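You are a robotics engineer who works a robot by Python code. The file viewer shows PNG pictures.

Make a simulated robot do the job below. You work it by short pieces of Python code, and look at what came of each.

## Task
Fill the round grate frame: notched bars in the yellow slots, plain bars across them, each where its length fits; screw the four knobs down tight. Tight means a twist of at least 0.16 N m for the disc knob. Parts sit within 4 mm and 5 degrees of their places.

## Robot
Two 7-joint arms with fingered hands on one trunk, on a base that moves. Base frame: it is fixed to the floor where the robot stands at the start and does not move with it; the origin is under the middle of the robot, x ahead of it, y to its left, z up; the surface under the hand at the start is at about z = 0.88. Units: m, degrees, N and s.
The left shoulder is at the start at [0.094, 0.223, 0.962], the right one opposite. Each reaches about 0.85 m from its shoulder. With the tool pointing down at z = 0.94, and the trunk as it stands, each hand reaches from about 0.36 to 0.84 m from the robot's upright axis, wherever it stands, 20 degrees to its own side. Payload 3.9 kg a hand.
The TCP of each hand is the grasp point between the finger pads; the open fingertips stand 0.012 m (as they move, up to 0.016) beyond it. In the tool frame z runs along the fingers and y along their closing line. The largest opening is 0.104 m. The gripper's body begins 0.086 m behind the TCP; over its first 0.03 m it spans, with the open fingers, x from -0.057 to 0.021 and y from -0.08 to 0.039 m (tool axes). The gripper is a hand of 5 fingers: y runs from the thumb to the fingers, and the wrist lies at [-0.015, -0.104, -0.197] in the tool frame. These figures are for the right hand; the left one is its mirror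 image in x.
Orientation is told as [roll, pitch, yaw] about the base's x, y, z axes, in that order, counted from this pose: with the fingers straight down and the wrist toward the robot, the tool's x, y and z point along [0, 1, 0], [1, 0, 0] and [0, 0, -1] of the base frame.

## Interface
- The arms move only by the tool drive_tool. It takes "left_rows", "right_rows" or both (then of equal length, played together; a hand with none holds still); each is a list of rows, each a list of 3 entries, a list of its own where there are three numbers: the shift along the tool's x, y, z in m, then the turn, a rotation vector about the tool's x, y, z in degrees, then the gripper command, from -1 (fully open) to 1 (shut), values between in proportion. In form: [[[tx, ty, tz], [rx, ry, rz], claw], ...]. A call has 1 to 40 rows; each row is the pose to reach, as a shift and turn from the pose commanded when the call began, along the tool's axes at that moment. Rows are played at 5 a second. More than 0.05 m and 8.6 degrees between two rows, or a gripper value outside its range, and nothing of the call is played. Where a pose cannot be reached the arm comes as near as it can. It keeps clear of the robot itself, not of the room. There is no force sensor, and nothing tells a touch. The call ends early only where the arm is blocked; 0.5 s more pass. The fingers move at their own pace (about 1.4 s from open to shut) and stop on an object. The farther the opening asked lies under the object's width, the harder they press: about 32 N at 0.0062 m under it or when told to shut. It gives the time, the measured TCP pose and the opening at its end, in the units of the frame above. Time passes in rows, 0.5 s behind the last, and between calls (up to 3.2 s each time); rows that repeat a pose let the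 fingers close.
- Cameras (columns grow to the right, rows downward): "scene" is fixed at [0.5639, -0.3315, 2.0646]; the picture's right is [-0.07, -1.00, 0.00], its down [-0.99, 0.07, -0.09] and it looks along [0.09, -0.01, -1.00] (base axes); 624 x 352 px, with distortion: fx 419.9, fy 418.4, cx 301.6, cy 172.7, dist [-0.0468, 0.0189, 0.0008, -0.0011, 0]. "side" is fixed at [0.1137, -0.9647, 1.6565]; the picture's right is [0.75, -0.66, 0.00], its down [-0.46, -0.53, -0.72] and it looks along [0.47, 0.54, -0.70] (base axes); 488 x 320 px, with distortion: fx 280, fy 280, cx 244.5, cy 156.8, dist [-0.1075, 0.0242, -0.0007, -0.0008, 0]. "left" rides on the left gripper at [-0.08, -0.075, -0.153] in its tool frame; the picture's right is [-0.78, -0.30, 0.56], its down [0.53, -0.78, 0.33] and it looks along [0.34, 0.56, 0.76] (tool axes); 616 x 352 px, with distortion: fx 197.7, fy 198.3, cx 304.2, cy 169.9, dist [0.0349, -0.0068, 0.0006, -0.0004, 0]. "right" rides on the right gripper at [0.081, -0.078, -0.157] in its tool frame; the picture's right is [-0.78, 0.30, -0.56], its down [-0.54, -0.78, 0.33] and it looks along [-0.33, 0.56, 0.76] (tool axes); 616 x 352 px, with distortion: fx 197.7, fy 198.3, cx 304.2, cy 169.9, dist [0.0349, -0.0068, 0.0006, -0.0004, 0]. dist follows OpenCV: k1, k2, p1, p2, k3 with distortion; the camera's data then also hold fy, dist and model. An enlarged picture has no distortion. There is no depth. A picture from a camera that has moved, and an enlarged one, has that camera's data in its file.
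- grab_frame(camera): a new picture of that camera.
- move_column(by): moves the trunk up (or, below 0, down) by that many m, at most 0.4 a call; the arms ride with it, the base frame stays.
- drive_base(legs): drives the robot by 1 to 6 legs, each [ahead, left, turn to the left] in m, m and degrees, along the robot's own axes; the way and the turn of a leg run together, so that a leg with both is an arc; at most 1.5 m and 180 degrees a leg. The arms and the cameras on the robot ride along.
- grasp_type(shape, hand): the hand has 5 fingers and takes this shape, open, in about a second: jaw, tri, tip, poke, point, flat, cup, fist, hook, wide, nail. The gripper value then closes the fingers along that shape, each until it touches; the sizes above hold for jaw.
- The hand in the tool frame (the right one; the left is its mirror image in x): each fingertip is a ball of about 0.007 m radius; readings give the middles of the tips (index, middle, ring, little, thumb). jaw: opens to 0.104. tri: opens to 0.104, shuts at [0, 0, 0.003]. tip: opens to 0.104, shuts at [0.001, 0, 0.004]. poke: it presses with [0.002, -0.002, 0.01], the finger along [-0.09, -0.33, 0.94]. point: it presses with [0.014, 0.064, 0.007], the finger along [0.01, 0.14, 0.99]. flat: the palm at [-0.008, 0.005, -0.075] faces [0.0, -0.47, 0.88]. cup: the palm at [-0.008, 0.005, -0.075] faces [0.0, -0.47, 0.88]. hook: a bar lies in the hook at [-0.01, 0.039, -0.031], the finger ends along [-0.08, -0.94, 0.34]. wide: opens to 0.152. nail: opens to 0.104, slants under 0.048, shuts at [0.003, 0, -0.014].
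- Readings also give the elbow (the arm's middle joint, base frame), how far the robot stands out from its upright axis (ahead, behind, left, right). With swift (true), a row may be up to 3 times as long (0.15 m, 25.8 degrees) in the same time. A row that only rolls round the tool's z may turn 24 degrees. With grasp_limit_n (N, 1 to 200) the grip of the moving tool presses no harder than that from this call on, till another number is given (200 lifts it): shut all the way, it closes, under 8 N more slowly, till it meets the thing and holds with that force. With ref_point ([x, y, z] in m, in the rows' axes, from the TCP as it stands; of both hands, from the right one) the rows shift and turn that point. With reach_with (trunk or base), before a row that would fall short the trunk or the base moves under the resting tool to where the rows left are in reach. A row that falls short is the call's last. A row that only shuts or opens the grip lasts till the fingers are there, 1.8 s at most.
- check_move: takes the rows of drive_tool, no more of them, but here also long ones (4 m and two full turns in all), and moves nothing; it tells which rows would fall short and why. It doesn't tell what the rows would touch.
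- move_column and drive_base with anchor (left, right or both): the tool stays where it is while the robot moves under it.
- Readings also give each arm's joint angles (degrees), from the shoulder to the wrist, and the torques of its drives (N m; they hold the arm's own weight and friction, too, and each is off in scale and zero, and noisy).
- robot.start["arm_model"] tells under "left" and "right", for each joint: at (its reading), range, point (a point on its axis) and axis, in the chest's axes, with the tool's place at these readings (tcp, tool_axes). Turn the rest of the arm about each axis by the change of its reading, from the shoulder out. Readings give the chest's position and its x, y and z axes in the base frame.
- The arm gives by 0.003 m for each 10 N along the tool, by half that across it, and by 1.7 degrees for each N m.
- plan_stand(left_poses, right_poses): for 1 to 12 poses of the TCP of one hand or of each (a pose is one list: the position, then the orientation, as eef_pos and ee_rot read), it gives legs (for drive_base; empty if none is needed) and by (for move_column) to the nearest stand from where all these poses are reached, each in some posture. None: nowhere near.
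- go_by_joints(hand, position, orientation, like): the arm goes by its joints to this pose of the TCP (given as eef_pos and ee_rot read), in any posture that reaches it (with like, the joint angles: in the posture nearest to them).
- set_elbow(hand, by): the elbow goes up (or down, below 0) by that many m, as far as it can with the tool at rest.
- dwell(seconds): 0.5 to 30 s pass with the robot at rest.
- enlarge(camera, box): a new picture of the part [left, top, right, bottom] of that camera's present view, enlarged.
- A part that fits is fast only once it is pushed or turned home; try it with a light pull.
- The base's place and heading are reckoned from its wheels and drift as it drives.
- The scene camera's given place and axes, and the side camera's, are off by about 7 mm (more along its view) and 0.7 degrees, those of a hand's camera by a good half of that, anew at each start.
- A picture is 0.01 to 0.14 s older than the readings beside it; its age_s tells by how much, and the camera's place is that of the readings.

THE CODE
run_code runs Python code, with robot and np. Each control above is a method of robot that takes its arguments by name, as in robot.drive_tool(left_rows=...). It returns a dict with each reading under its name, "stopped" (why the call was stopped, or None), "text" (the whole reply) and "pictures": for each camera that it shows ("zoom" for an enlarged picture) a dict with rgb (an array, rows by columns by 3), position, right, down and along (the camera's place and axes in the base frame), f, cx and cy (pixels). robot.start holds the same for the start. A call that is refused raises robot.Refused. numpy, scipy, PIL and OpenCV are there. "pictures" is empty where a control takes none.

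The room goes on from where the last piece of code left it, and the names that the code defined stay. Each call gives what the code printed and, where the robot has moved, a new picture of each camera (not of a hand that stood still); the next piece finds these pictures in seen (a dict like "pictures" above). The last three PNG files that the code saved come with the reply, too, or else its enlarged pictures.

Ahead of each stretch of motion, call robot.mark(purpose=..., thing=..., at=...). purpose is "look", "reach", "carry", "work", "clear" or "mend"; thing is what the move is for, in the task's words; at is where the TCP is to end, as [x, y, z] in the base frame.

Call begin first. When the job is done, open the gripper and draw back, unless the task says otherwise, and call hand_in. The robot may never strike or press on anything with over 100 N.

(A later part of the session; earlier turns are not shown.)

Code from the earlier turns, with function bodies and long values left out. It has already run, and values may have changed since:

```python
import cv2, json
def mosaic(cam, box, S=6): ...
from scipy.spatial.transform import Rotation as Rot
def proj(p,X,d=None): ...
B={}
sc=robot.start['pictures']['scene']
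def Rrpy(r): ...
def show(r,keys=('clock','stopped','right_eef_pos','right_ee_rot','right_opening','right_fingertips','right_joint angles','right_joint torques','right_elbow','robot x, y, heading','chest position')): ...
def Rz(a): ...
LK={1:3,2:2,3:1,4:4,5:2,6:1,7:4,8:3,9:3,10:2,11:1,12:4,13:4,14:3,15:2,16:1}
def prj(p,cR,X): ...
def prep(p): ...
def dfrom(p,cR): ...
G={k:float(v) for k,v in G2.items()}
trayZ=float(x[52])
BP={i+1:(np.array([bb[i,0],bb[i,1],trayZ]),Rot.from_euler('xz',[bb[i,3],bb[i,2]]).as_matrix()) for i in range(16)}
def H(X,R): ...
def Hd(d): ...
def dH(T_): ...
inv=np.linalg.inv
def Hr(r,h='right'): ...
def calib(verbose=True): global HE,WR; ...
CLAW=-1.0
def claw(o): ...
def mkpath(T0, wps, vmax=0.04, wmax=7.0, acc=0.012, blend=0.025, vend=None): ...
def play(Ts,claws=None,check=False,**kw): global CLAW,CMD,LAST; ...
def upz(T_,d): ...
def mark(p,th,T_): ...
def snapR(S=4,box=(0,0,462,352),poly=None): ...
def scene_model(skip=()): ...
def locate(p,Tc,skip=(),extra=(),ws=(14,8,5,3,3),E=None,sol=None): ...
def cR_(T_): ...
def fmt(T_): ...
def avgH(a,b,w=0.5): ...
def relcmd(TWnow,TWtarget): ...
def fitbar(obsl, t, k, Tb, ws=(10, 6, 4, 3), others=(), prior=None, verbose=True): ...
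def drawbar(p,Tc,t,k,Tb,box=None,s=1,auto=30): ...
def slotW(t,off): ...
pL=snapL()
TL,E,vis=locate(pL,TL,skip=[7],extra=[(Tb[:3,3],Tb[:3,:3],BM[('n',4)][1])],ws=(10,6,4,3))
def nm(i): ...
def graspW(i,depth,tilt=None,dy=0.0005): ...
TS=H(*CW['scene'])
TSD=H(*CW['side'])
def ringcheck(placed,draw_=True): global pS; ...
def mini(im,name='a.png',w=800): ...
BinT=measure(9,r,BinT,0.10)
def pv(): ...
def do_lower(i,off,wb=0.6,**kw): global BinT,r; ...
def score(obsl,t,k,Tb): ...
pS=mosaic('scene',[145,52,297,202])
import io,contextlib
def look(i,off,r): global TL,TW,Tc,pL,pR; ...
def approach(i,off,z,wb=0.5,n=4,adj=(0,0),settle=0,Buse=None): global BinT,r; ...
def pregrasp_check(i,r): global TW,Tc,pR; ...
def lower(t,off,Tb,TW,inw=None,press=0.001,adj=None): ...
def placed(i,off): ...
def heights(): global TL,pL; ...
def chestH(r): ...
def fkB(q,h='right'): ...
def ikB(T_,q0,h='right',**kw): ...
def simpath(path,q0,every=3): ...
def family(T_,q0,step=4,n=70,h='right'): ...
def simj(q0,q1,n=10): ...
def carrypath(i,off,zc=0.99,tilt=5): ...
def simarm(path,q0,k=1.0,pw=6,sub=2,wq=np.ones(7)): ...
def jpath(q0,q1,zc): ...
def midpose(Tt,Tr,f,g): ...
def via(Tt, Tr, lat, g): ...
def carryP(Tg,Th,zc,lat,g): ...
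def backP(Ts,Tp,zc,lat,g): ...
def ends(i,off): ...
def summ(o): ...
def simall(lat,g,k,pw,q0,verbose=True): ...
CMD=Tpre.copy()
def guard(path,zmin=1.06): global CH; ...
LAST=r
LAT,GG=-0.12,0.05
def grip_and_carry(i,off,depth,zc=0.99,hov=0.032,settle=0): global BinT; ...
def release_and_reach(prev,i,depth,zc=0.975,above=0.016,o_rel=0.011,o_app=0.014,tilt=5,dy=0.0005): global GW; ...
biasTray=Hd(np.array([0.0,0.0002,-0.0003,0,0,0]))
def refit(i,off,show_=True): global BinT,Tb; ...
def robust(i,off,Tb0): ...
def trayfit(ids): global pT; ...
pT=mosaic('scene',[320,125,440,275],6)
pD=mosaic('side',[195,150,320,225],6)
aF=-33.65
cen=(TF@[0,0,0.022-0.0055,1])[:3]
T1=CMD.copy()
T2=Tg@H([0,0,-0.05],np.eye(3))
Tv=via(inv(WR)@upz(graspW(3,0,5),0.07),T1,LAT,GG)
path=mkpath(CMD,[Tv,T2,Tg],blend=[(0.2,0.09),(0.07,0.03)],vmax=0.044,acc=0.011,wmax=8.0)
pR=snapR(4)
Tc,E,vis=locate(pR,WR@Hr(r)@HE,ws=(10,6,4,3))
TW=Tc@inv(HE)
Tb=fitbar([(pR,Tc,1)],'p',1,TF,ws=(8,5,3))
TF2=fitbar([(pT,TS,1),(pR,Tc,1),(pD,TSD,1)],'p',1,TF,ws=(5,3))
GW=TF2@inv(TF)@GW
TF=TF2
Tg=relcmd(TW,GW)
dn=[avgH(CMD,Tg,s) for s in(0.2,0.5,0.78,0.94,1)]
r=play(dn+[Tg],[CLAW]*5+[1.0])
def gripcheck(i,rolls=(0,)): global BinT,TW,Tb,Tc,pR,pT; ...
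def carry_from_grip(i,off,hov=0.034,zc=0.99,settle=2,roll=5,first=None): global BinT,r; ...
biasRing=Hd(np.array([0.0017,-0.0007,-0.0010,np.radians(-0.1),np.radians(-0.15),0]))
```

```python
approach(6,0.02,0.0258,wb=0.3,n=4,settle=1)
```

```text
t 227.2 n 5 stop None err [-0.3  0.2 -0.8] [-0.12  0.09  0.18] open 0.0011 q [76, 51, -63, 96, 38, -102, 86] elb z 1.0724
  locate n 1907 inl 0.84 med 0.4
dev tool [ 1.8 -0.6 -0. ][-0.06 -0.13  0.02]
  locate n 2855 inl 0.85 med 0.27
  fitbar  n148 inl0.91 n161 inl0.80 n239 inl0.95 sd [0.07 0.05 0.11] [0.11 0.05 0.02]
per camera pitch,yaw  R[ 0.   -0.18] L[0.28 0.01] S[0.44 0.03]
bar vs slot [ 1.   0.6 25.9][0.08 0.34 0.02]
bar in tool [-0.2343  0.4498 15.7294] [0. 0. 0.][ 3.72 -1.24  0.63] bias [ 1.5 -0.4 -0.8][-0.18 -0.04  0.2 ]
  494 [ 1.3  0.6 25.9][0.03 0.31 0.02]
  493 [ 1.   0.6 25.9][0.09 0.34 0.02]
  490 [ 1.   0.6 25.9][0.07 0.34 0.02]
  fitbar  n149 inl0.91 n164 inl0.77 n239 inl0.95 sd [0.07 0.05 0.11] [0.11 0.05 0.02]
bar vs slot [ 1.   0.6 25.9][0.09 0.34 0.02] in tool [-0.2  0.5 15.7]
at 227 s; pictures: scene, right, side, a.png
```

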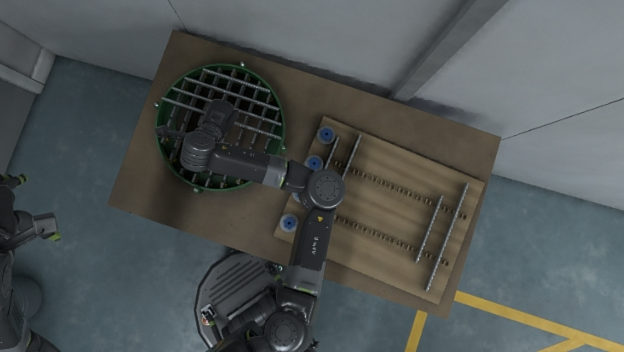

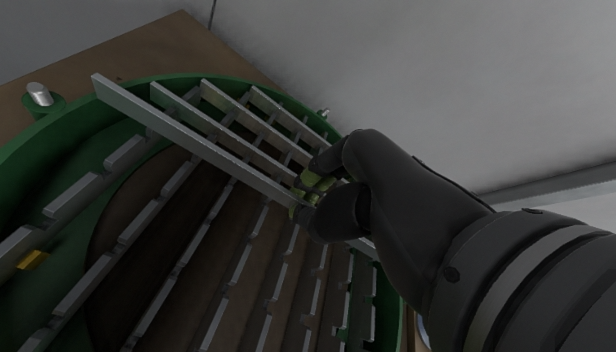

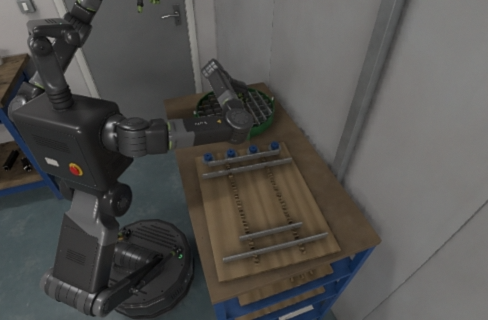

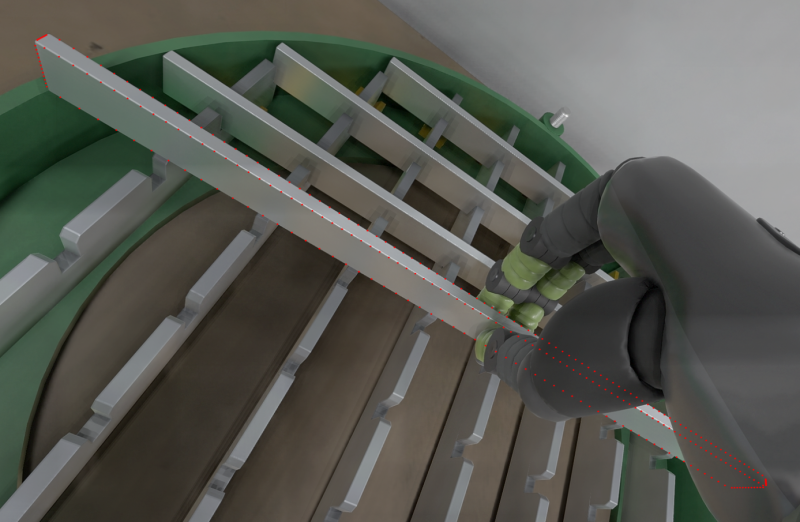

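```python
do_lower(6,0.02,wb=0.2,adj=[0.0001,-0.0001],press=0.0003)
```

```text
t 228.8 n 7 stop None err [ 0.5  0.8 -0.2] [0.01 0.2  0.15] open 0.0011 q [74, 51, -66, 96, 37, -99, 88] elb z 1.0596
  locate n 1753 inl 0.83 med 0.42
dev tool [ 1.  -0.9 -0.2][-0.12 -0.03 -0.04]
  fitbar  n139 inl0.97 sd [0.52 0.34 0.63] [0.2  0.26 0.15]
slip [-0.5 -0.8  1.5][-0.05 -0.85 -0.39]
bar vs slot [-0.6 -0.4  0.8][-0.1  -0.62 -0.33]
bar in tool [ 0.34   -0.2732 14.2375] [0. 0. 0.][ 3.76 -2.1   0.99] bias [ 1.6 -0.  -0.5][-0.11  0.17  0.11]
at 229 s; pictures: scene, right, side, a.png
```

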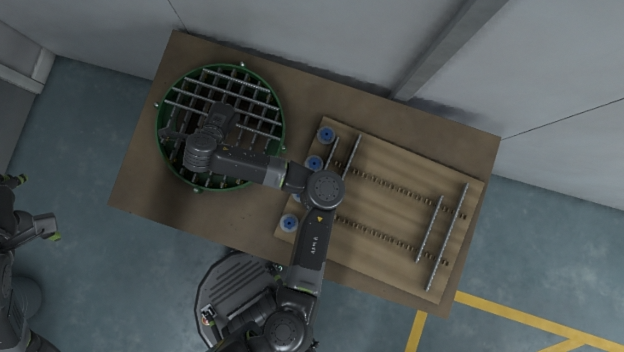

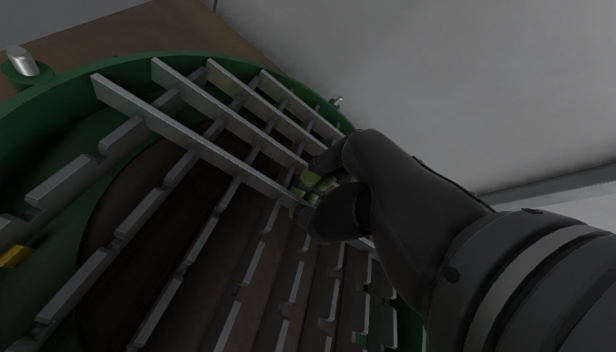

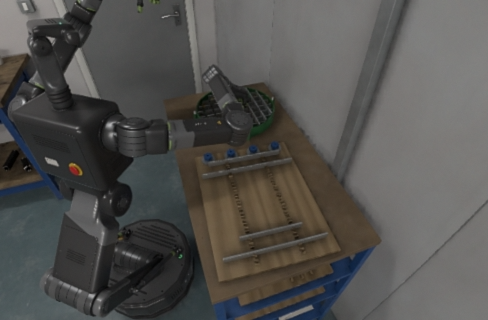

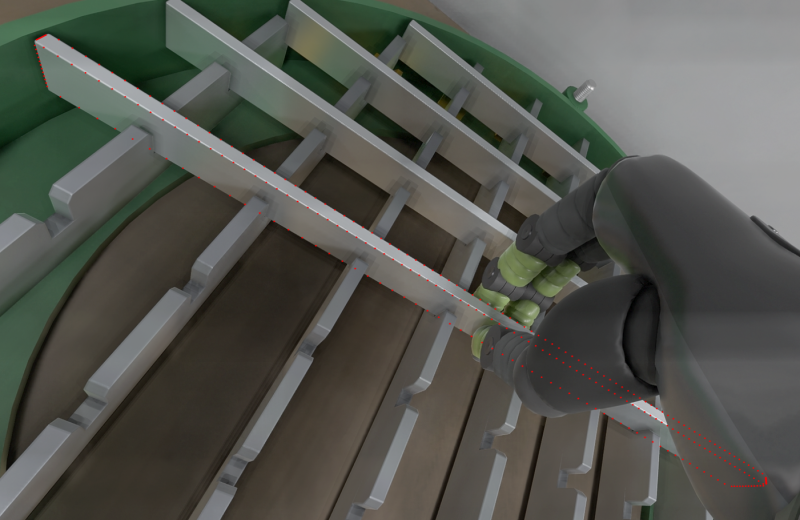

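```python
placed(6,0.02)
_guard=guard
def guard(path,zmin=1.035): return _guard(path,zmin)
DEP=0.0058
r=release_and_reach(6,3,DEP,tilt=4,above=0.018)
pregrasp_check(3,r);ringcheck({6:0.02},False);heights()
```

```text
sim n21 minelb 1.066 err 0.0000 marg 14 j6 51 [80, 128, -89, 113, 131, -54, -64]
  sim n21 minelb 1.066 err 0.0000 marg 14 j6 52 [84, 128, -90, 113, 129, -55, -62]
t 230.1 n 1 stop None err [ 0.4  1.3 -0.7] [-0.09  0.1   0.15] open 0.0126 q [74, 51, -66, 96, 37, -99, 88] elb z 1.0596
t 235.5 n 21 stop None err [ 0.7 -0.8  0.7] [0.02 0.04 0.2 ] open 0.0127 q [80, 128, -89, 113, 131, -54, -63] elb z 1.1838
  locate n 2893 inl 0.89 med 0.35
tool vs target [ -0.5  -0.9 -16.7][-4.05  0.02  0.19] tips [[0.009, 0.0144, 0.0044], [-0.0091, 0.0142, 0.0047], [-0.0001, -0.0145, 0.0029]]
bias [-0.5 -0.8  0.9][-0.05  0.01  0.19]
  fitbar  n177 inl0.97 sd [0.53 0.34 0.71] [0.22 0.3  0.15]
bar moved [-0.4  0.   0.3][ 0.71 -0.5  -0.33]
ring moved [0. 0. 0.][0.   0.   0.02] inl 0.92
6 p 0.02 [-0.1  0.4  0. ][-0.03  0.    0.14]
  locate n 3422 inl 0.91 med 0.24
 3d 12 0.14 [-1.3  0.1  0. ][ 0.02 -0.1   0.3 ]
 3d 8 0.1 [-0.8 -0.5  0. ][-0.05 -0.02 -0.  ]
 3d 10 0.06 [-1.8  0.8 -0. ][-0.01 -0.09  0.03]
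 3d 6 0.02 [-0.1  0.4 -0.1][0.01 0.   0.15]
at 235 s; pictures: scene, right, side, a.png
```

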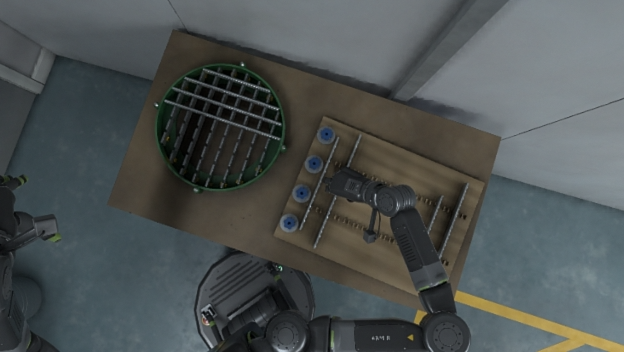

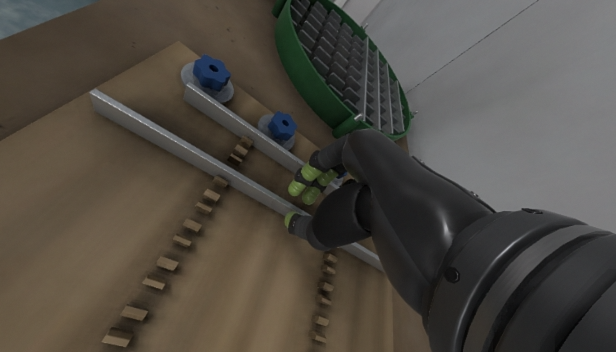

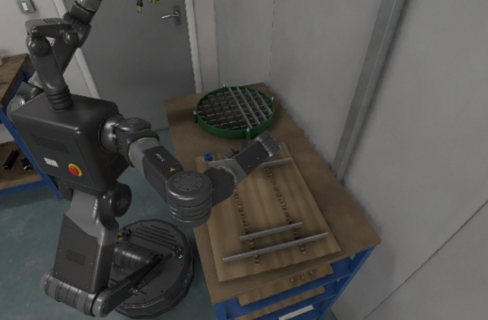

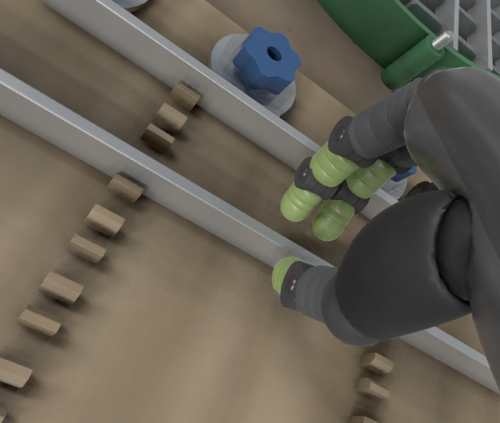

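```python
CH=chestH(LAST);SEQ=[(3,-0.02),(15,-0.06),(1,-0.10),(13,-0.14)]
fam=family(CMD,LAST['right_joint angles'],step=3)
for j1 in(80,100,108):
    q=fam[np.argmin([abs(q[0]-j1) for q in fam])];print(j1,fkB(q)[1][3]);simall(LAT,GG,1,12,q)
```

```text
80 [ 0.2663 -0.6121  1.1828]
  3 n26 minelb 1.040 err 0.0000 marg 3 j6 49 [69, 47, -61, 101, 29, -107, 90] | n28 minelb 1.043 err 0.0000 marg 5 j6 46 [91, 134, -97, 56, 136, -99, -110]
  15 n35 minelb 1.037 err 0.0151 marg 0 j6 44 [69, 45, -62, 107, 30, -113, 95] | n19 minelb 1.041 err 0.0008 marg 0 j6 46 [73, 121, -84, 115, 130, -46, -57]
  1 n25 minelb 1.054 err 0.0263 marg 0 j6 44 [79, 45, -77, 112, 39, -114, 108] | n27 minelb 1.080 err 0.0019 marg 0 j6 50 [99, 138, -92, 72, 128, -96, -97]
  13 n34 minelb 1.093 err 0.0225 marg 0 j6 49 [91, 42, -91, 116, 49, -113, 120]
100 [ 0.2588 -0.6149  1.1133]
  3 n26 minelb 1.109 err 0.0000 marg 12 j6 55 [88, 51, -87, 101, 43, -99, 101] | n28 minelb 1.106 err 0.0000 marg 8 j6 53 [101, 135, -90, 56, 123, -105, -105]
  15 n35 minelb 1.089 err 0.0000 marg 4 j6 54 [82, 48, -80, 107, 40, -107, 104] | n19 minelb 1.092 err 0.0000 marg 6 j6 52 [89, 121, -92, 115, 121, -53, -50]
  1 n25 minelb 1.091 err 0.0057 marg 0 j6 51 [83, 46, -82, 112, 42, -112, 110] | n27 minelb 1.094 err 0.0000 marg 1 j6 51 [101, 138, -91, 72, 125, -98, -96]
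  13 n34 minelb 1.099 err 0.0186 marg 0 j6 51 [91, 42, -92, 116, 49, -113, 121]
108 [ 0.2596 -0.6118  1.0837]
  3 n26 minelb 1.080 err 0.0000 marg 16 j6 56 [95, 50, -96, 101, 47, -96, 105] | n28 minelb 1.085 err 0.0000 marg 5 j6 53 [105, 135, -87, 56, 118, -108, -104]
  15 n35 minelb 1.087 err 0.0000 marg 4 j6 55 [89, 49, -89, 107, 44, -104, 107] | n19 minelb 1.116 err 0.0000 marg 9 j6 53 [98, 121, -96, 115, 117, -57, -47]
  1 n25 minelb 1.110 err 0.0000 marg 2 j6 55 [88, 46, -88, 112, 45, -109, 113] | n27 minelb 1.090 err 0.0000 marg 4 j6 53 [105, 138, -89, 72, 122, -100, -94]
  13 n34 minelb 1.086 err 0.0122 marg 0 j6 54 [92, 42, -93, 116, 49, -112, 121]
at 235 s; pictures: none, as the robot has not moved
```

```python
mark('reach',nm(3),CMD)
r=robot.set_elbow(hand='right',by=-0.085);LAST=r;show(r,('clock','stopped','right_joint angles','right_elbow'));print(fmt(inv(CMD)@Hr(r)))
pregrasp_check(3,r)
def grip(i):
    global r
    Tg=relcmd(TW,GW);dn=[avgH(CMD,Tg,s) for s in(0.25,0.6,0.88,1)]
    mark('reach',nm(i),Tg);r=play(dn+[Tg],[CLAW]*4+[1.0]);print(np.array(r['right_fingertips'])[[0,1,4]].tolist());gripcheck(i,rolls=(0,-4))
if np.linalg.norm(dH(inv(upz(GW,0.018))@TW)[:3])<0.005: grip(3)
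```

```text
clock 236.7
stopped None
right_joint angles [106.0, 128.7, -97.1, 112.9, 115.6, -67.9, -52.7]
right_elbow [0.2591, -0.6113, 1.0927]
[ 0.4 -0.9  0.7][0.02 0.04 0.2 ]
  locate n 2889 inl 0.88 med 0.32
tool vs target [ -1.   -0.9 -16.9][-4.09 -0.01  0.19] tips [[0.009, 0.0144, 0.0044], [-0.0091, 0.0142, 0.0047], [-0.0001, -0.0145, 0.0029]]
bias [-1.  -0.8  0.7][-0.09 -0.01  0.19]
  fitbar  n179 inl0.97 sd [0.53 0.23 0.51] [0.21 0.25 0.13]
bar moved [-0.7  0.3 -0.4][ 0.51 -0.36 -0.26]
t 239.3 n 5 stop None err [ 0.8 -0.8 -0. ] [-0.17  0.31  0.59] open 0.0 q [106, 129, -100, 113, 115, -65, -54] elb z 1.0888
[[0.009, 0.0048, 0.0047], [-0.0102, 0.0056, 0.003], [0.0002, -0.0082, 0.003]]
  locate n 2641 inl 0.84 med 0.39
tool vs target [1.3 0.1 0. ][-0.01  0.08  0.31]
  fitbar  n150 inl0.94 n202 inl0.75 sd [0.06 0.05 0.08] [0.13 0.04 0.02]
bar in tool [-1.5071 -1.1855 15.4822] [0. 0. 0.][ 5.46  0.01 -0.27] top centre in tool [-1.5  0.9 -6.4]
at 239 s; pictures: scene, right, side, a.png
```

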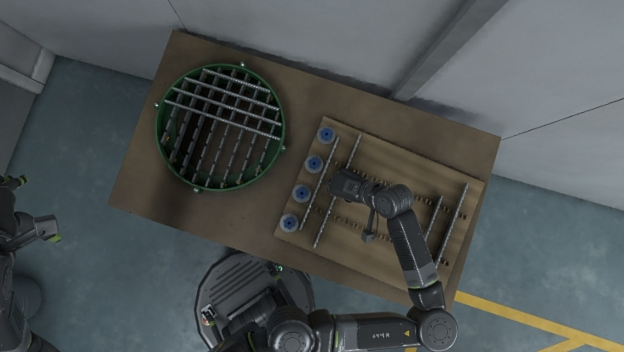

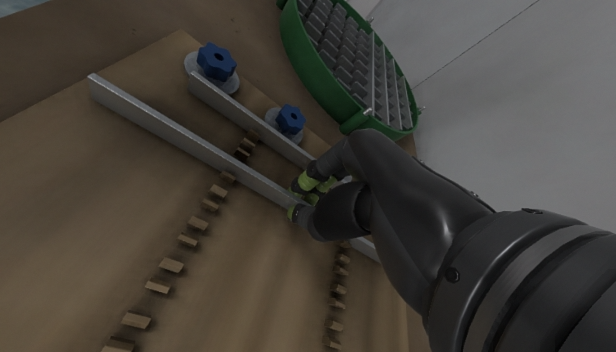

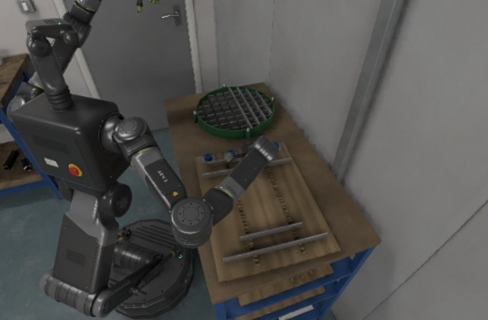

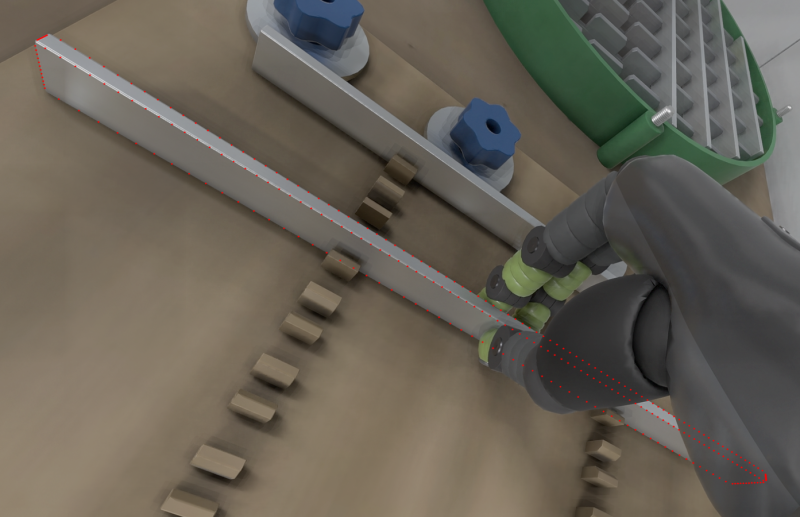

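```python
carry_from_grip(3,-0.02,hov=0.032,roll=6.5,settle=3)
```

```text
sim n28 minelb 1.090 err 0.0000 marg 14 j6 57 [95, 50, -91, 101, 48, -100, 101]
  sim n28 minelb 1.090 err 0.0000 marg 14 j6 57 [96, 50, -92, 101, 49, -99, 102]
t 245.8 n 28 stop None err [ 0.2  0.3 -1. ] [ 0.05 -0.17 -0.07] open 0.0 q [95, 51, -90, 102, 48, -101, 101] elb z 1.1334
[[0.009, 0.0048, 0.0047], [-0.0079, 0.0053, 0.0045], [-0.0002, -0.0072, 0.0031]]
  locate n 2159 inl 0.87 med 0.4
dev tool [ 0.6  0.3 -0.1][-0.08 -0.18 -0.03]
  locate n 2841 inl 0.83 med 0.29
  fitbar  n119 inl0.99 n194 inl0.82 n202 inl0.92 sd [0.19 0.05 0.11] [0.11 0.05 0.02]
per camera pitch,yaw  R[-1.56  2.47] L[-1.37  2.57] S[-1.81  2.5 ]
bar vs slot [-3.8  1.8 31.2][ 0.29 -1.4   2.55]
bar in tool [ 3.2438 -1.012  16.5324] [0. 0. 0.][ 6.13 -1.03 -2.81] bias [ 0.8  0.6 -1.1][-0.03 -0.36 -0.11]
  514 [ 0.8  2.  31.3][ 0.34 -1.37  2.56]
  514 [ 0.8  2.  31.3][ 0.34 -1.37  2.56]
  512 [ 0.8  2.  31.3][ 0.35 -1.37  2.56]
  fitbar  n141 inl0.93 n193 inl0.84 n230 inl0.95 sd [0.07 0.05 0.11] [0.11 0.05 0.02]
bar vs slot [ 0.8  2.  31.3][ 0.34 -1.37  2.56] in tool [-1.3 -0.8 16.5]
at 246 s; pictures: scene, right, side, a.png
```

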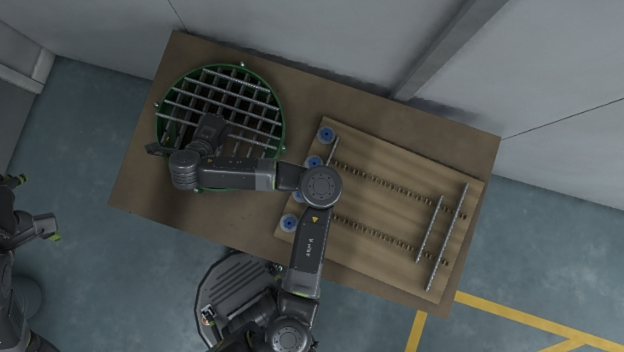

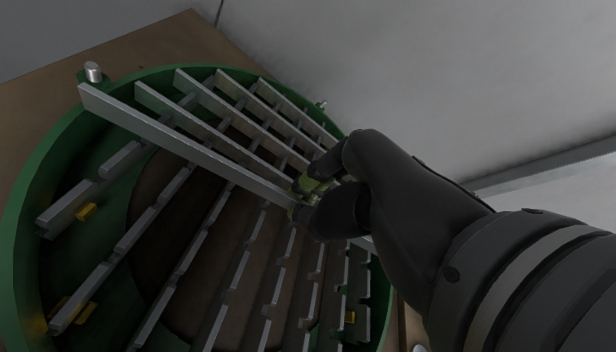

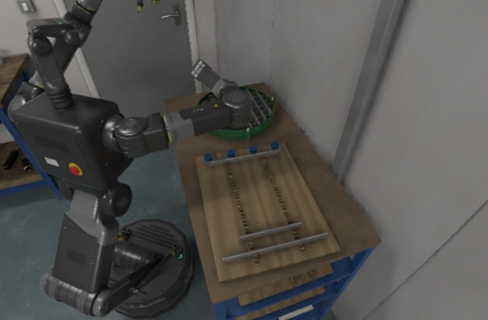

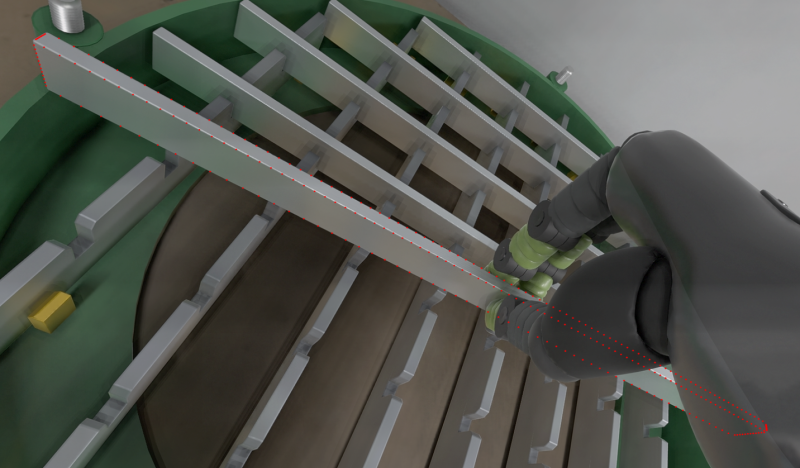

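```python
approach(3,-0.02,0.0255,wb=0.4,n=4,settle=1)
```

```text
t 246.9 n 5 stop None err [-0.3  1.6  0.3] [ 0.24 -0.23 -0.33] open 0.0 q [94, 51, -90, 102, 48, -101, 104] elb z 1.13
  locate n 2184 inl 0.87 med 0.4
dev tool [ 0.8 -1.5 -0.1][-0.2   0.04 -0.01]
  locate n 2786 inl 0.84 med 0.28
  fitbar  n139 inl0.91 n198 inl0.84 n227 inl0.96 sd [0.07 0.05 0.11] [0.11 0.05 0.02]
per camera pitch,yaw  R[1.03 2.06] L[1.44 2.36] S[1.58 2.38]
bar vs slot [ 0.6  0.1 24.2][0.46 1.5  2.35]
bar in tool [-1.3291 -0.8634 16.5551] [0. 0. 0.][ 5.57  0.55 -4.81] bias [0.5 0.1 0.2][ 0.04 -0.19 -0.34]
  508 [ 0.6  0.1 24.1][0.48 1.52 2.36]
  507 [ 0.5  0.1 24.2][0.44 1.49 2.35]
  506 [ 0.6  0.1 24.2][0.47 1.52 2.36]
  fitbar  n139 inl0.91 n196 inl0.84 n227 inl0.96 sd [0.07 0.05 0.11] [0.11 0.05 0.02]
bar vs slot [ 0.6  0.1 24.2][0.45 1.49 2.35] in tool [-1.3 -0.9 16.5]
at 247 s; pictures: scene, right, side, a.png
```

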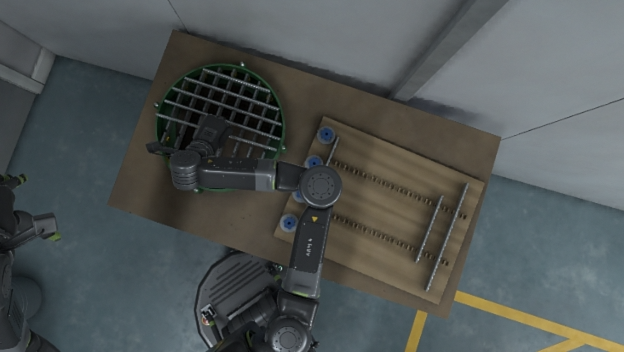

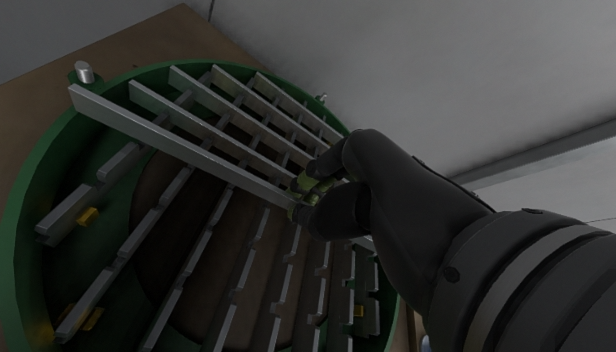

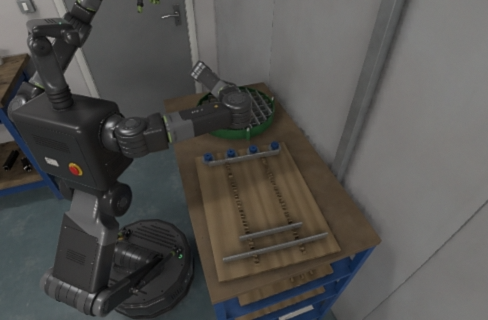

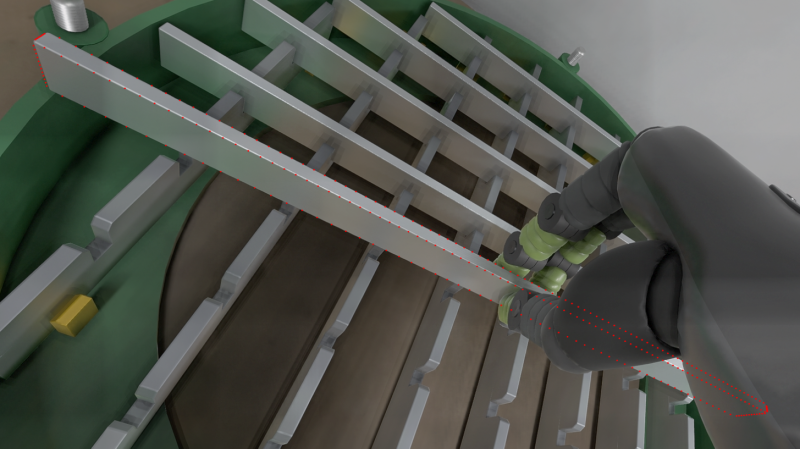

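```python
mark('carry',nm(3),CMD)
for k in range(2):
    r=robot.dwell(seconds=0.5);LAST=r;print(r['clock'],np.array(r['right_fingertips'])[[0,1,4]].tolist())
    with contextlib.redirect_stdout(io.StringIO()) as f_: look(3,-0.02,r)
    print([l for l in f_.getvalue().split('\n') if l.startswith(('per','bar'))])
```

```text
247.4 [[0.0104, 0.0051, 0.0044], [-0.0091, 0.0061, 0.0042], [-0.0002, -0.0086, 0.0025]]
['per camera pitch,yaw  R[0.64 2.05] L[0.88 2.22] S[1.39 2.26]', 'bar vs slot [ 0.3 -0.1 24.5][0.43 0.92 2.21]', 'bar in tool [-1.0214 -1.0322 16.234 ] [0. 0. 0.][ 5.6  -0.02 -4.68] bias [0.5 0.2 0.2][ 0.03 -0.2  -0.35]', 'bar vs slot [ 0.3 -0.1 24.5][0.43 0.93 2.21] in tool [-1.  -1.  16.2]']
247.9 [[0.0104, 0.0051, 0.0044], [-0.0091, 0.0061, 0.0042], [-0.0002, -0.0086, 0.0025]]
['per camera pitch,yaw  R[0.73 2.04] L[0.96 2.2 ] S[1.38 2.25]', 'bar vs slot [ 0.4  0.  24.4][0.45 1.02 2.21]', 'bar in tool [-1.0915 -1.0029 16.2865] [0. 0. 0.][ 5.58  0.07 -4.68] bias [0.4 0.2 0.2][ 0.03 -0.2  -0.35]', 'bar vs slot [ 0.4  0.  24.4][0.45 1.03 2.21] in tool [-1.1 -1.  16.3]']
at 248 s; pictures: scene, side, a.png
```

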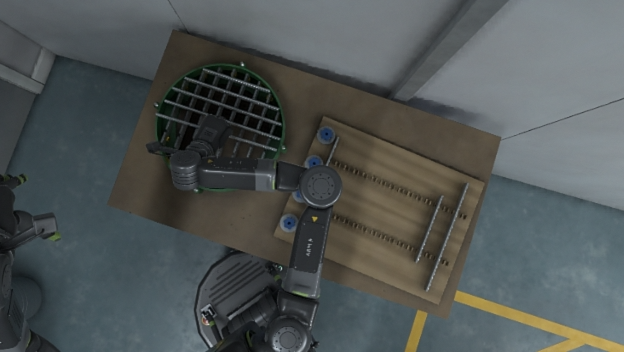

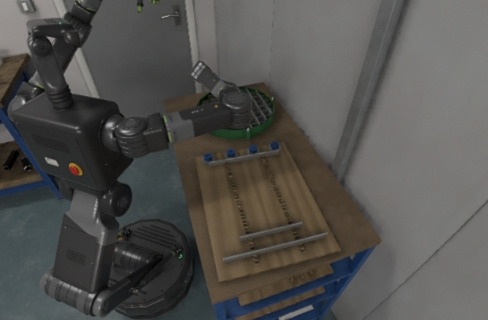

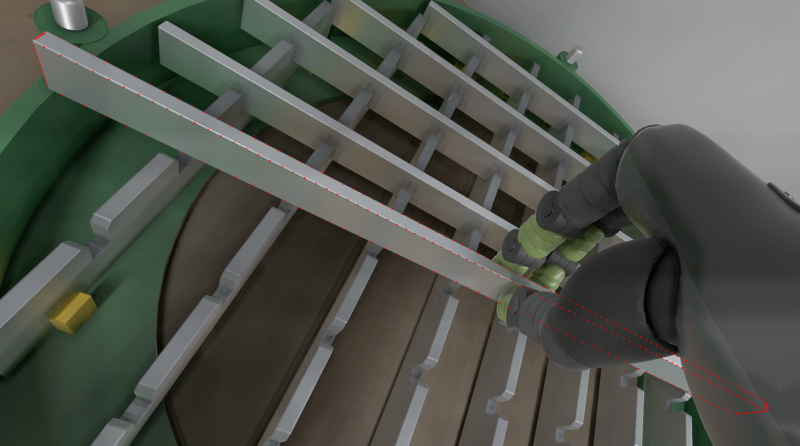

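```python
approach(3,-0.02,0.024,wb=0.1,n=5,settle=1)
```

```text
t 249.5 n 6 stop None err [-0.7  0.3 -1.2] [ 0.32  0.23 -0.3 ] open 0.0 q [95, 50, -91, 100, 50, -102, 106] elb z 1.1339
  locate n 2219 inl 0.87 med 0.4
dev tool [ 1.6 -0.   1.3][-0.09 -0.06  0.06]
  locate n 2771 inl 0.85 med 0.28
  fitbar  n140 inl0.92 n183 inl0.77 n212 inl0.90 sd [0.08 0.05 0.11] [0.11 0.05 0.02]
per camera pitch,yaw  R[-0.28 -1.52] L[-0.11 -1.33] S[-0.55 -1.46]
bar vs slot [-3.4  0.2 24. ][-0.19 -0.12 -1.42]
bar in tool [ 1.8708 -1.0987 16.261 ] [0. 0. 0.][ 5.54 -0.48 -3.32] bias [0.9 0.2 0.1][ 0.23  0.16 -0.24]
  503 [-0.4  0.1 23.9][-0.14 -0.05 -1.4 ]
  503 [-0.4  0.2 23.9][-0.14 -0.05 -1.4 ]
  501 [-0.3  0.2 23.9][-0.14 -0.05 -1.4 ]
  fitbar  n139 inl0.94 n178 inl0.83 n229 inl0.98 sd [0.07 0.05 0.11] [0.11 0.05 0.02]
bar vs slot [-0.4  0.2 23.9][-0.14 -0.05 -1.4 ] in tool [-1.2 -0.9 16.3]
at 250 s; pictures: scene, side, a.png
```

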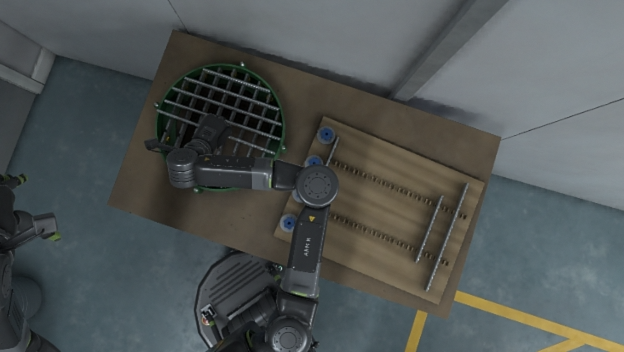

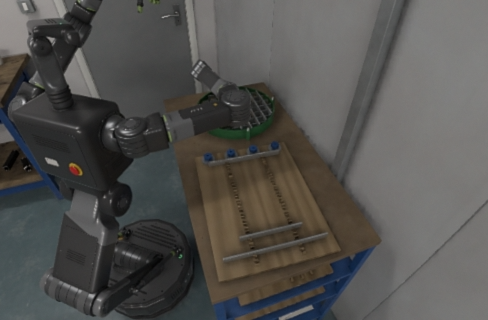

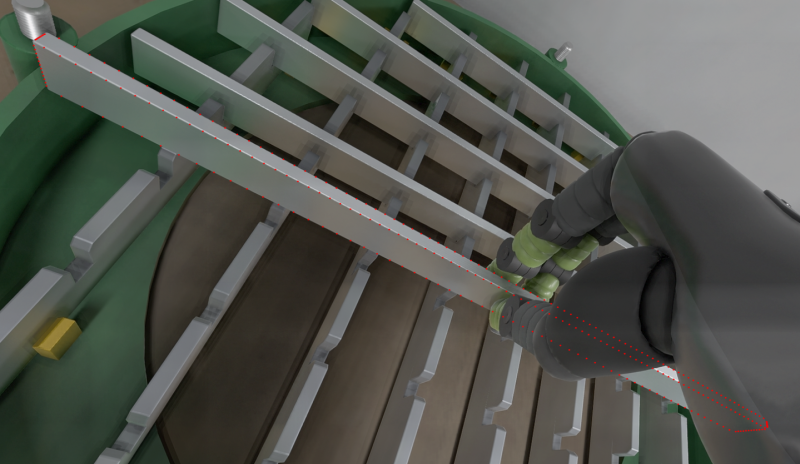

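```python
approach(3,-0.02,0.0165,wb=0.1,n=5,settle=0,adj=(0.0001,0))
```

```text
t 250.7 n 5 stop None err [ 0.3 -0.5 -1. ] [ 0.02 -0.28  0.02] open 0.0 q [94, 50, -92, 101, 49, -101, 105] elb z 1.131
  locate n 2178 inl 0.85 med 0.4
dev tool [ 0.9 -0.   0.2][-0.02  0.1  -0.02]
  locate n 2767 inl 0.86 med 0.28
  fitbar  n116 inl0.97 n191 inl0.66 n215 inl0.91 sd [0.12 0.05 0.12] [0.12 0.06 0.02]
per camera pitch,yaw  R[-1.59 -0.17] L[-1.87 -0.08] S[-1.71 -0.29]
bar vs slot [ 4.8 -0.6 17.1][-0.1  -1.83 -0.29]
bar in tool [-6.0736 -0.619  16.4594] [0. 0. 0.][ 5.71 -1.94 -3.35] bias [ 1.2 -0.6 -0.8][ 0.   -0.18 -0.01]
  471 [-0.8 -0.6 16.9][-0.05 -1.75 -0.27]
  467 [-0.8 -0.6 16.9][-0.06 -1.75 -0.27]
  436 [ 1.8 -0.6 17. ][-0.09 -1.81 -0.29]
  fitbar  n133 inl0.98 n196 inl0.65 n224 inl0.93 sd [0.09 0.05 0.11] [0.11 0.06 0.02]
bar vs slot [-1.5 -0.6 16.8][-0.07 -1.76 -0.28] in tool [ 0.2 -1.  16.7]
at 251 s; pictures: scene, right, side, a.png
```

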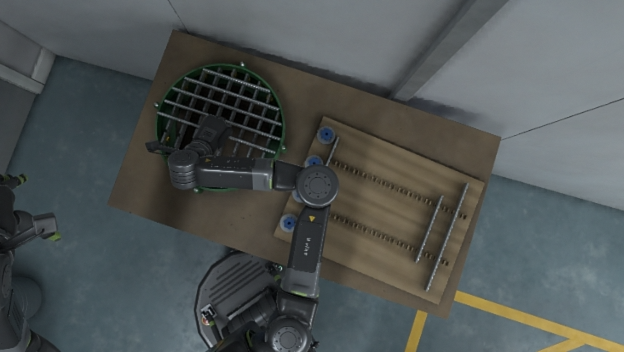

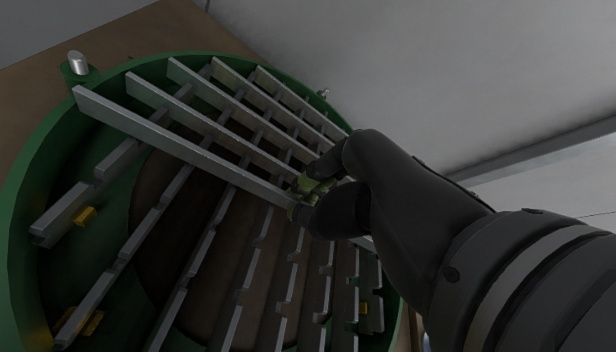

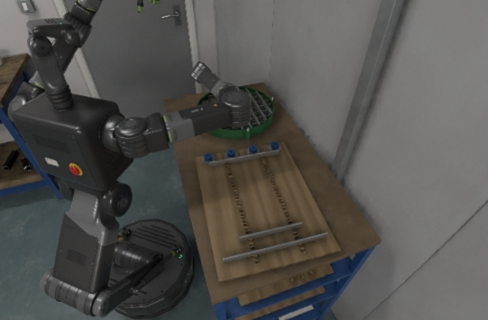

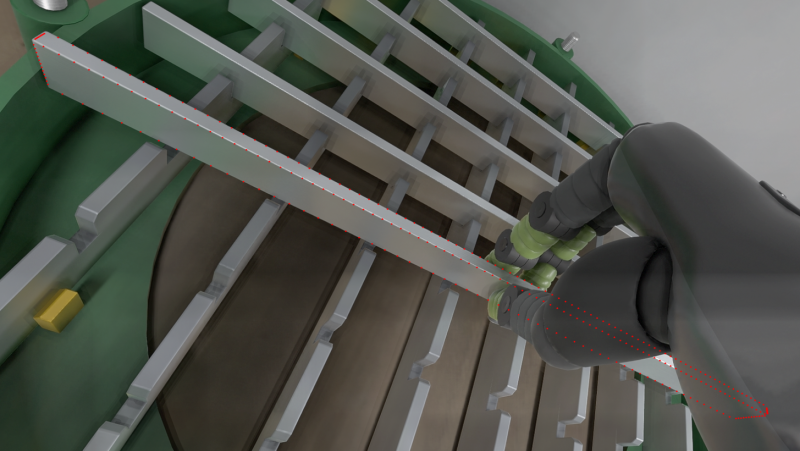

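```python
def endviews(Tb,k,t='p'):
    h=G['L%d'%k]/2;ims=[]
    for p,Tcam,sx in((pS,TS,-1),(pS,TS,1),(pR,Tc,-1),(pL,TL,-1)):
        uv=prj(p,cR_(Tcam),(Tb@[sx*h,0,0.011,1])[:3]).astype(int);s=45 if p is not pR else 60
        b=(max(0,uv[0]-s),max(0,uv[1]-s),max(0,uv[0]-s)+2*s,max(0,uv[1]-s)+2*s)
        ims.append(cv2.resize(drawbar(p,Tcam,t,k,Tb,box=b,s=5),(450,450)))
    mini(np.vstack([np.hstack(ims[:2]),np.hstack(ims[2:])]),'a.png',900)
endviews(Tb,1)
```

```text
at 251 s; pictures: a.png
```

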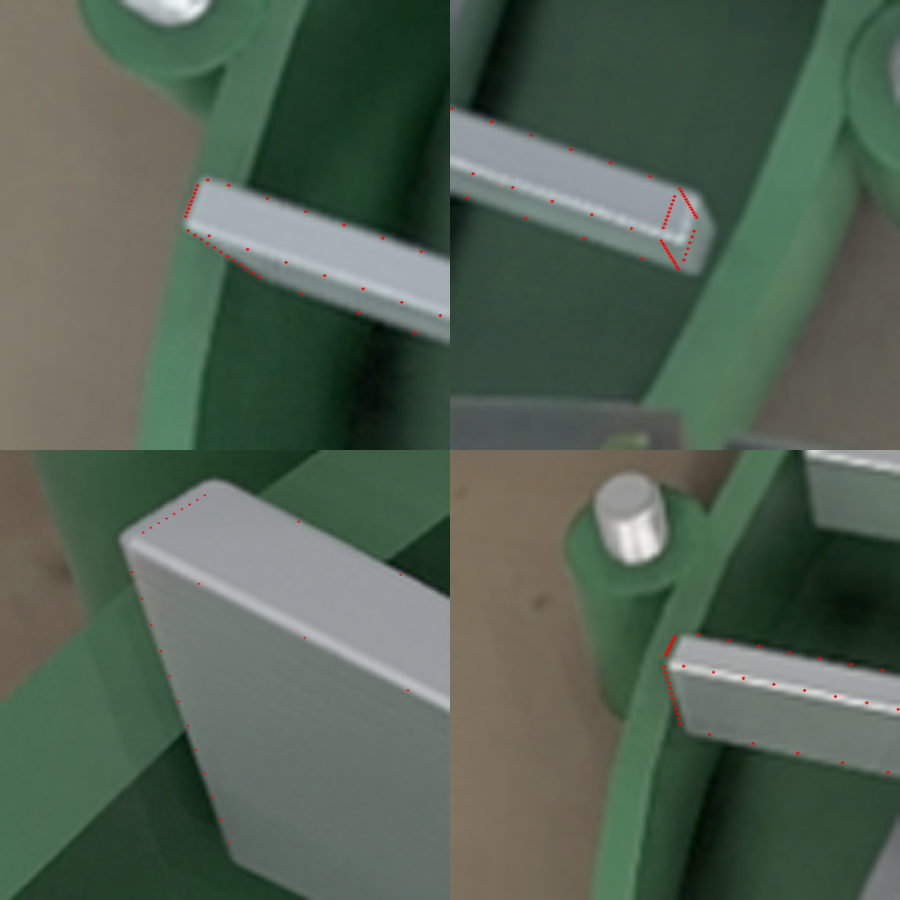

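```python
def refit(i,off,show_=False):
    global Tb,BinT
    t,k=B[i]['t'],LK[i];ob=[(pR,Tc,1),(pL,TL,0.6),(pS,TS,0.6)];oth=scene_model([i])[1];out=[];e=dH(inv(slotW(t,off))@Tb);Bx=(inv(TW)@Tb)[0,3]
    for dx in(-0.002,0,0.002):
        for dz in(-0.0015,0,0.0015):
            for dp in(-2,-1,0,1,2):
                T_=fitbar(ob,t,k,Tb@Hd(np.r_[dx+Bx-GX,0,dz,0,np.radians(dp),0]),ws=(7,4,3),verbose=False);out.append((score(ob,t,k,T_),T_))
    out.sort(key=lambda z:-z[0])
    for s_,T_ in out[:2]+out[8:9]: print(' ',s_,fmt(inv(slotW(t,off))@T_))
    Tb=fitbar(ob,t,k,out[0][1],ws=(3,),others=oth);BinT=inv(TW)@Tb;print('bar vs slot',fmt(inv(slotW(t,off))@Tb),'in tool',np.round(BinT[:3,3]*1e3,1))
GX=-0.0013
refit(3,-0.02);endviews(Tb,1)
```

```text
471 [-0.8 -0.6 16.9][-0.05 -1.74 -0.27]
  470 [-0.8 -0.6 16.9][-0.06 -1.76 -0.27]
  467 [-0.7 -0.6 16.7][-0.06 -1.65 -0.26]
  fitbar  n122 inl0.98 n197 inl0.75 n228 inl0.90 sd [0.1  0.05 0.11] [0.11 0.05 0.02]
bar vs slot [-0.8 -0.6 16.8][-0.05 -1.75 -0.27] in tool [-0.5 -1.  16.7]
at 251 s; pictures: a.png
```

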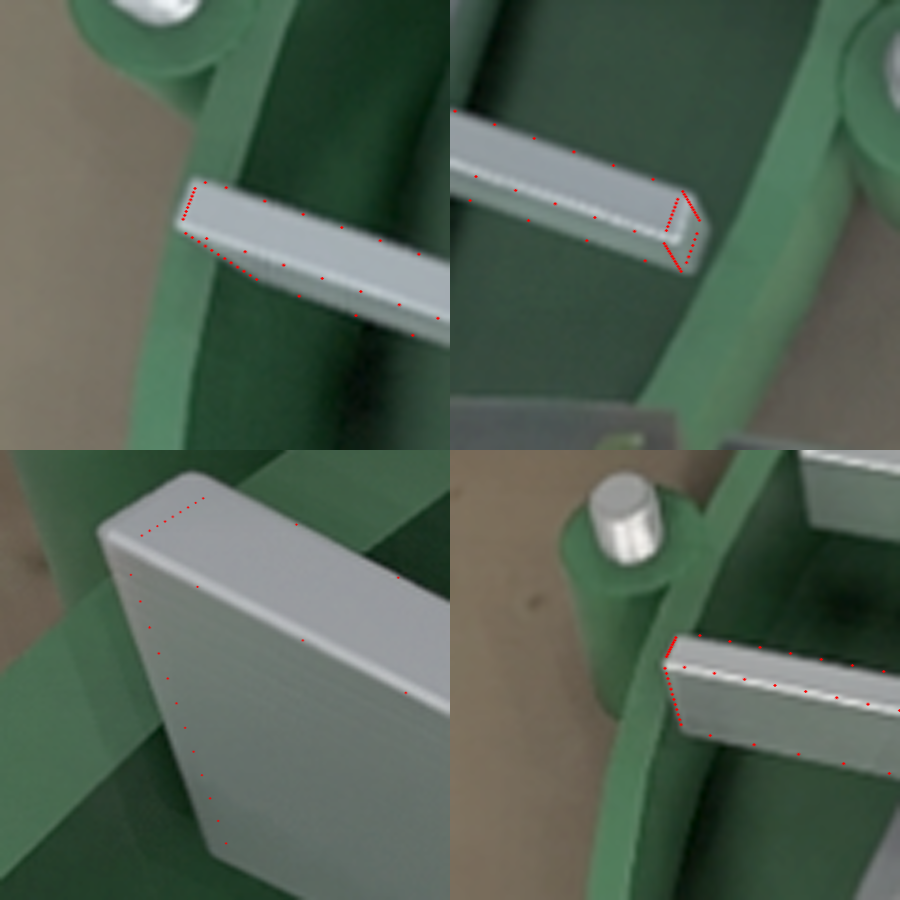

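```python
Tb=slotW('p',-0.02)@Hd(np.r_[-0.0002,-0.0006,0.017,0,np.radians(-1.3),np.radians(-0.27)]);BinT=inv(TW)@Tb
do_lower(3,-0.02,wb=0.0,adj=[0.0001,0.0003],press=0.0003)
```

```text
t 252.2 n 5 stop None err [ 0.8 -0.3 -0.6] [-0.17 -0.01  0.25] open 0.0 q [92, 50, -92, 102, 47, -99, 107] elb z 1.1244
  locate n 2058 inl 0.85 med 0.43
dev tool [ 1.3 -0.4 -0.2][-0.04 -0.08 -0.01]
  fitbar  n122 inl0.99 sd [0.5  0.34 0.65] [0.2  0.28 0.16]
slip [-0.5 -0.9  1.6][ 0.36 -0.89 -0.15]
bar vs slot [-1.7 -0.8  1.4][ 0.57 -0.79 -0.4 ]
bar in tool [-0.6381 -1.6671 14.8113] [0. 0. 0.][ 5.24 -2.3  -3.25] bias [ 2.1 -0.7 -0.8][-0.21 -0.09  0.24]
at 252 s; pictures: scene, right, side, a.png
```

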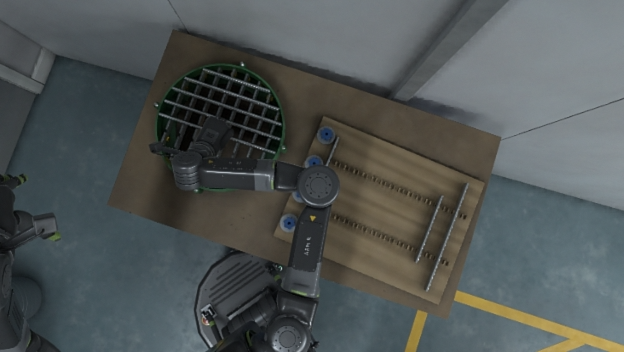

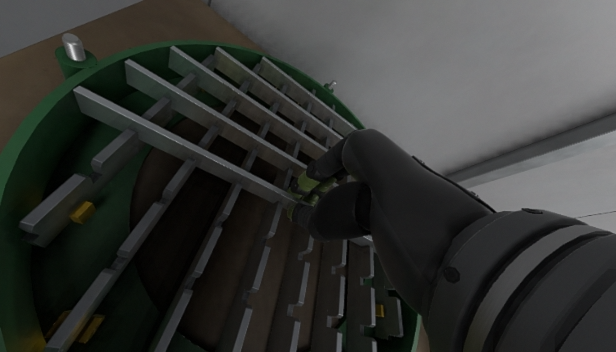

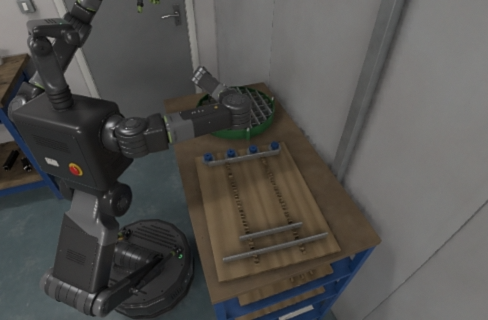

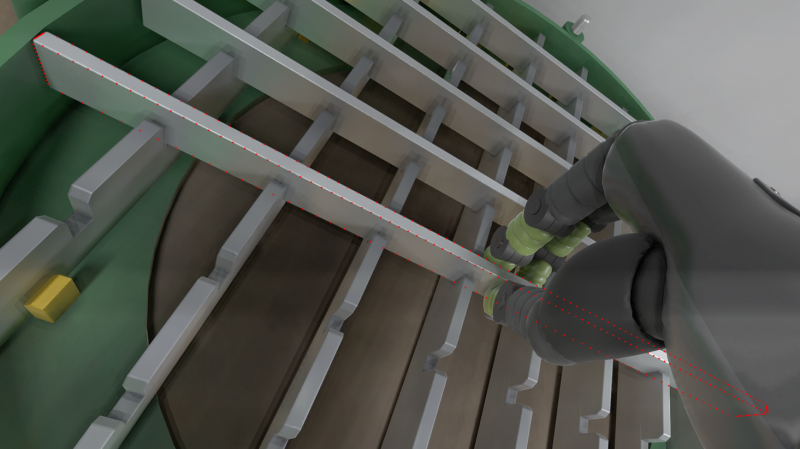

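```python
placed(3,-0.02)
biasTray=Hd(np.array([0.0006,-0.0003,0.0,0,0,0]))
r=release_and_reach(3,15,DEP,tilt=4,above=0.018)
pregrasp_check(15,r);trayfit([15,13]);GW=graspW(15,DEP,4);ringcheck({3:-0.02},False);heights()
```

```text
sim n28 minelb 1.095 err 0.0000 marg 6 j6 54 [104, 135, -87, 56, 118, -108, -104]
  sim n28 minelb 1.096 err 0.0000 marg 6 j6 54 [103, 135, -88, 56, 120, -107, -105]
t 253.7 n 1 stop None err [ 1.2  0.2 -0.9] [-0.07 -0.01  0.26] open 0.0134 q [92, 50, -92, 101, 47, -99, 107] elb z 1.1244
t 260.2 n 28 stop None err [ 1.6  1.3 -1.3] [0.02 0.14 0.13] open 0.0155 q [101, 136, -88, 59, 122, -105, -103] elb z 1.1039
  locate n 2485 inl 0.84 med 0.37
tool vs target [  0.3   2.2 -18.7][-3.88 -0.12  0.08] tips [[0.0091, 0.0146, 0.004], [-0.0089, 0.0139, 0.0044], [-0.0001, -0.0153, 0.0029]]
bias [ 0.9  1.9 -0.6][ 0.12 -0.12  0.07]
  fitbar  n189 inl0.97 sd [0.46 0.18 0.43] [0.21 0.25 0.12]
bar moved [-0.5  0.  -0.2][-0.02 -0.39 -0.22]
 tray 15 [ 0.1 -0.  -0. ][-0.    0.   -0.02]
 tray 13 [-0.   0.1  0. ][ 0.    0.   -0.02]
ring moved [0. 0. 0.][0.   0.   0.01] inl 0.93
3 p -0.02 [-0.9  0.4  0. ][-0.06  0.    0.05]
  locate n 3504 inl 0.92 med 0.25
 3d 12 0.14 [-1.3  0.1  0. ][ 0.01 -0.08  0.3 ]
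 3d 8 0.1 [-0.8 -0.6  0. ][-0.04  0.01  0.  ]
 3d 10 0.06 [-1.8  0.8  0. ][ 0.   -0.08  0.04]
 3d 6 0.02 [-0.1  0.4  0. ][-0.01  0.02  0.15]
 3d 3 -0.02 [-0.9  0.4 -0. ][-0.03 -0.01  0.06]
at 260 s; pictures: scene, right, side, a.png
```

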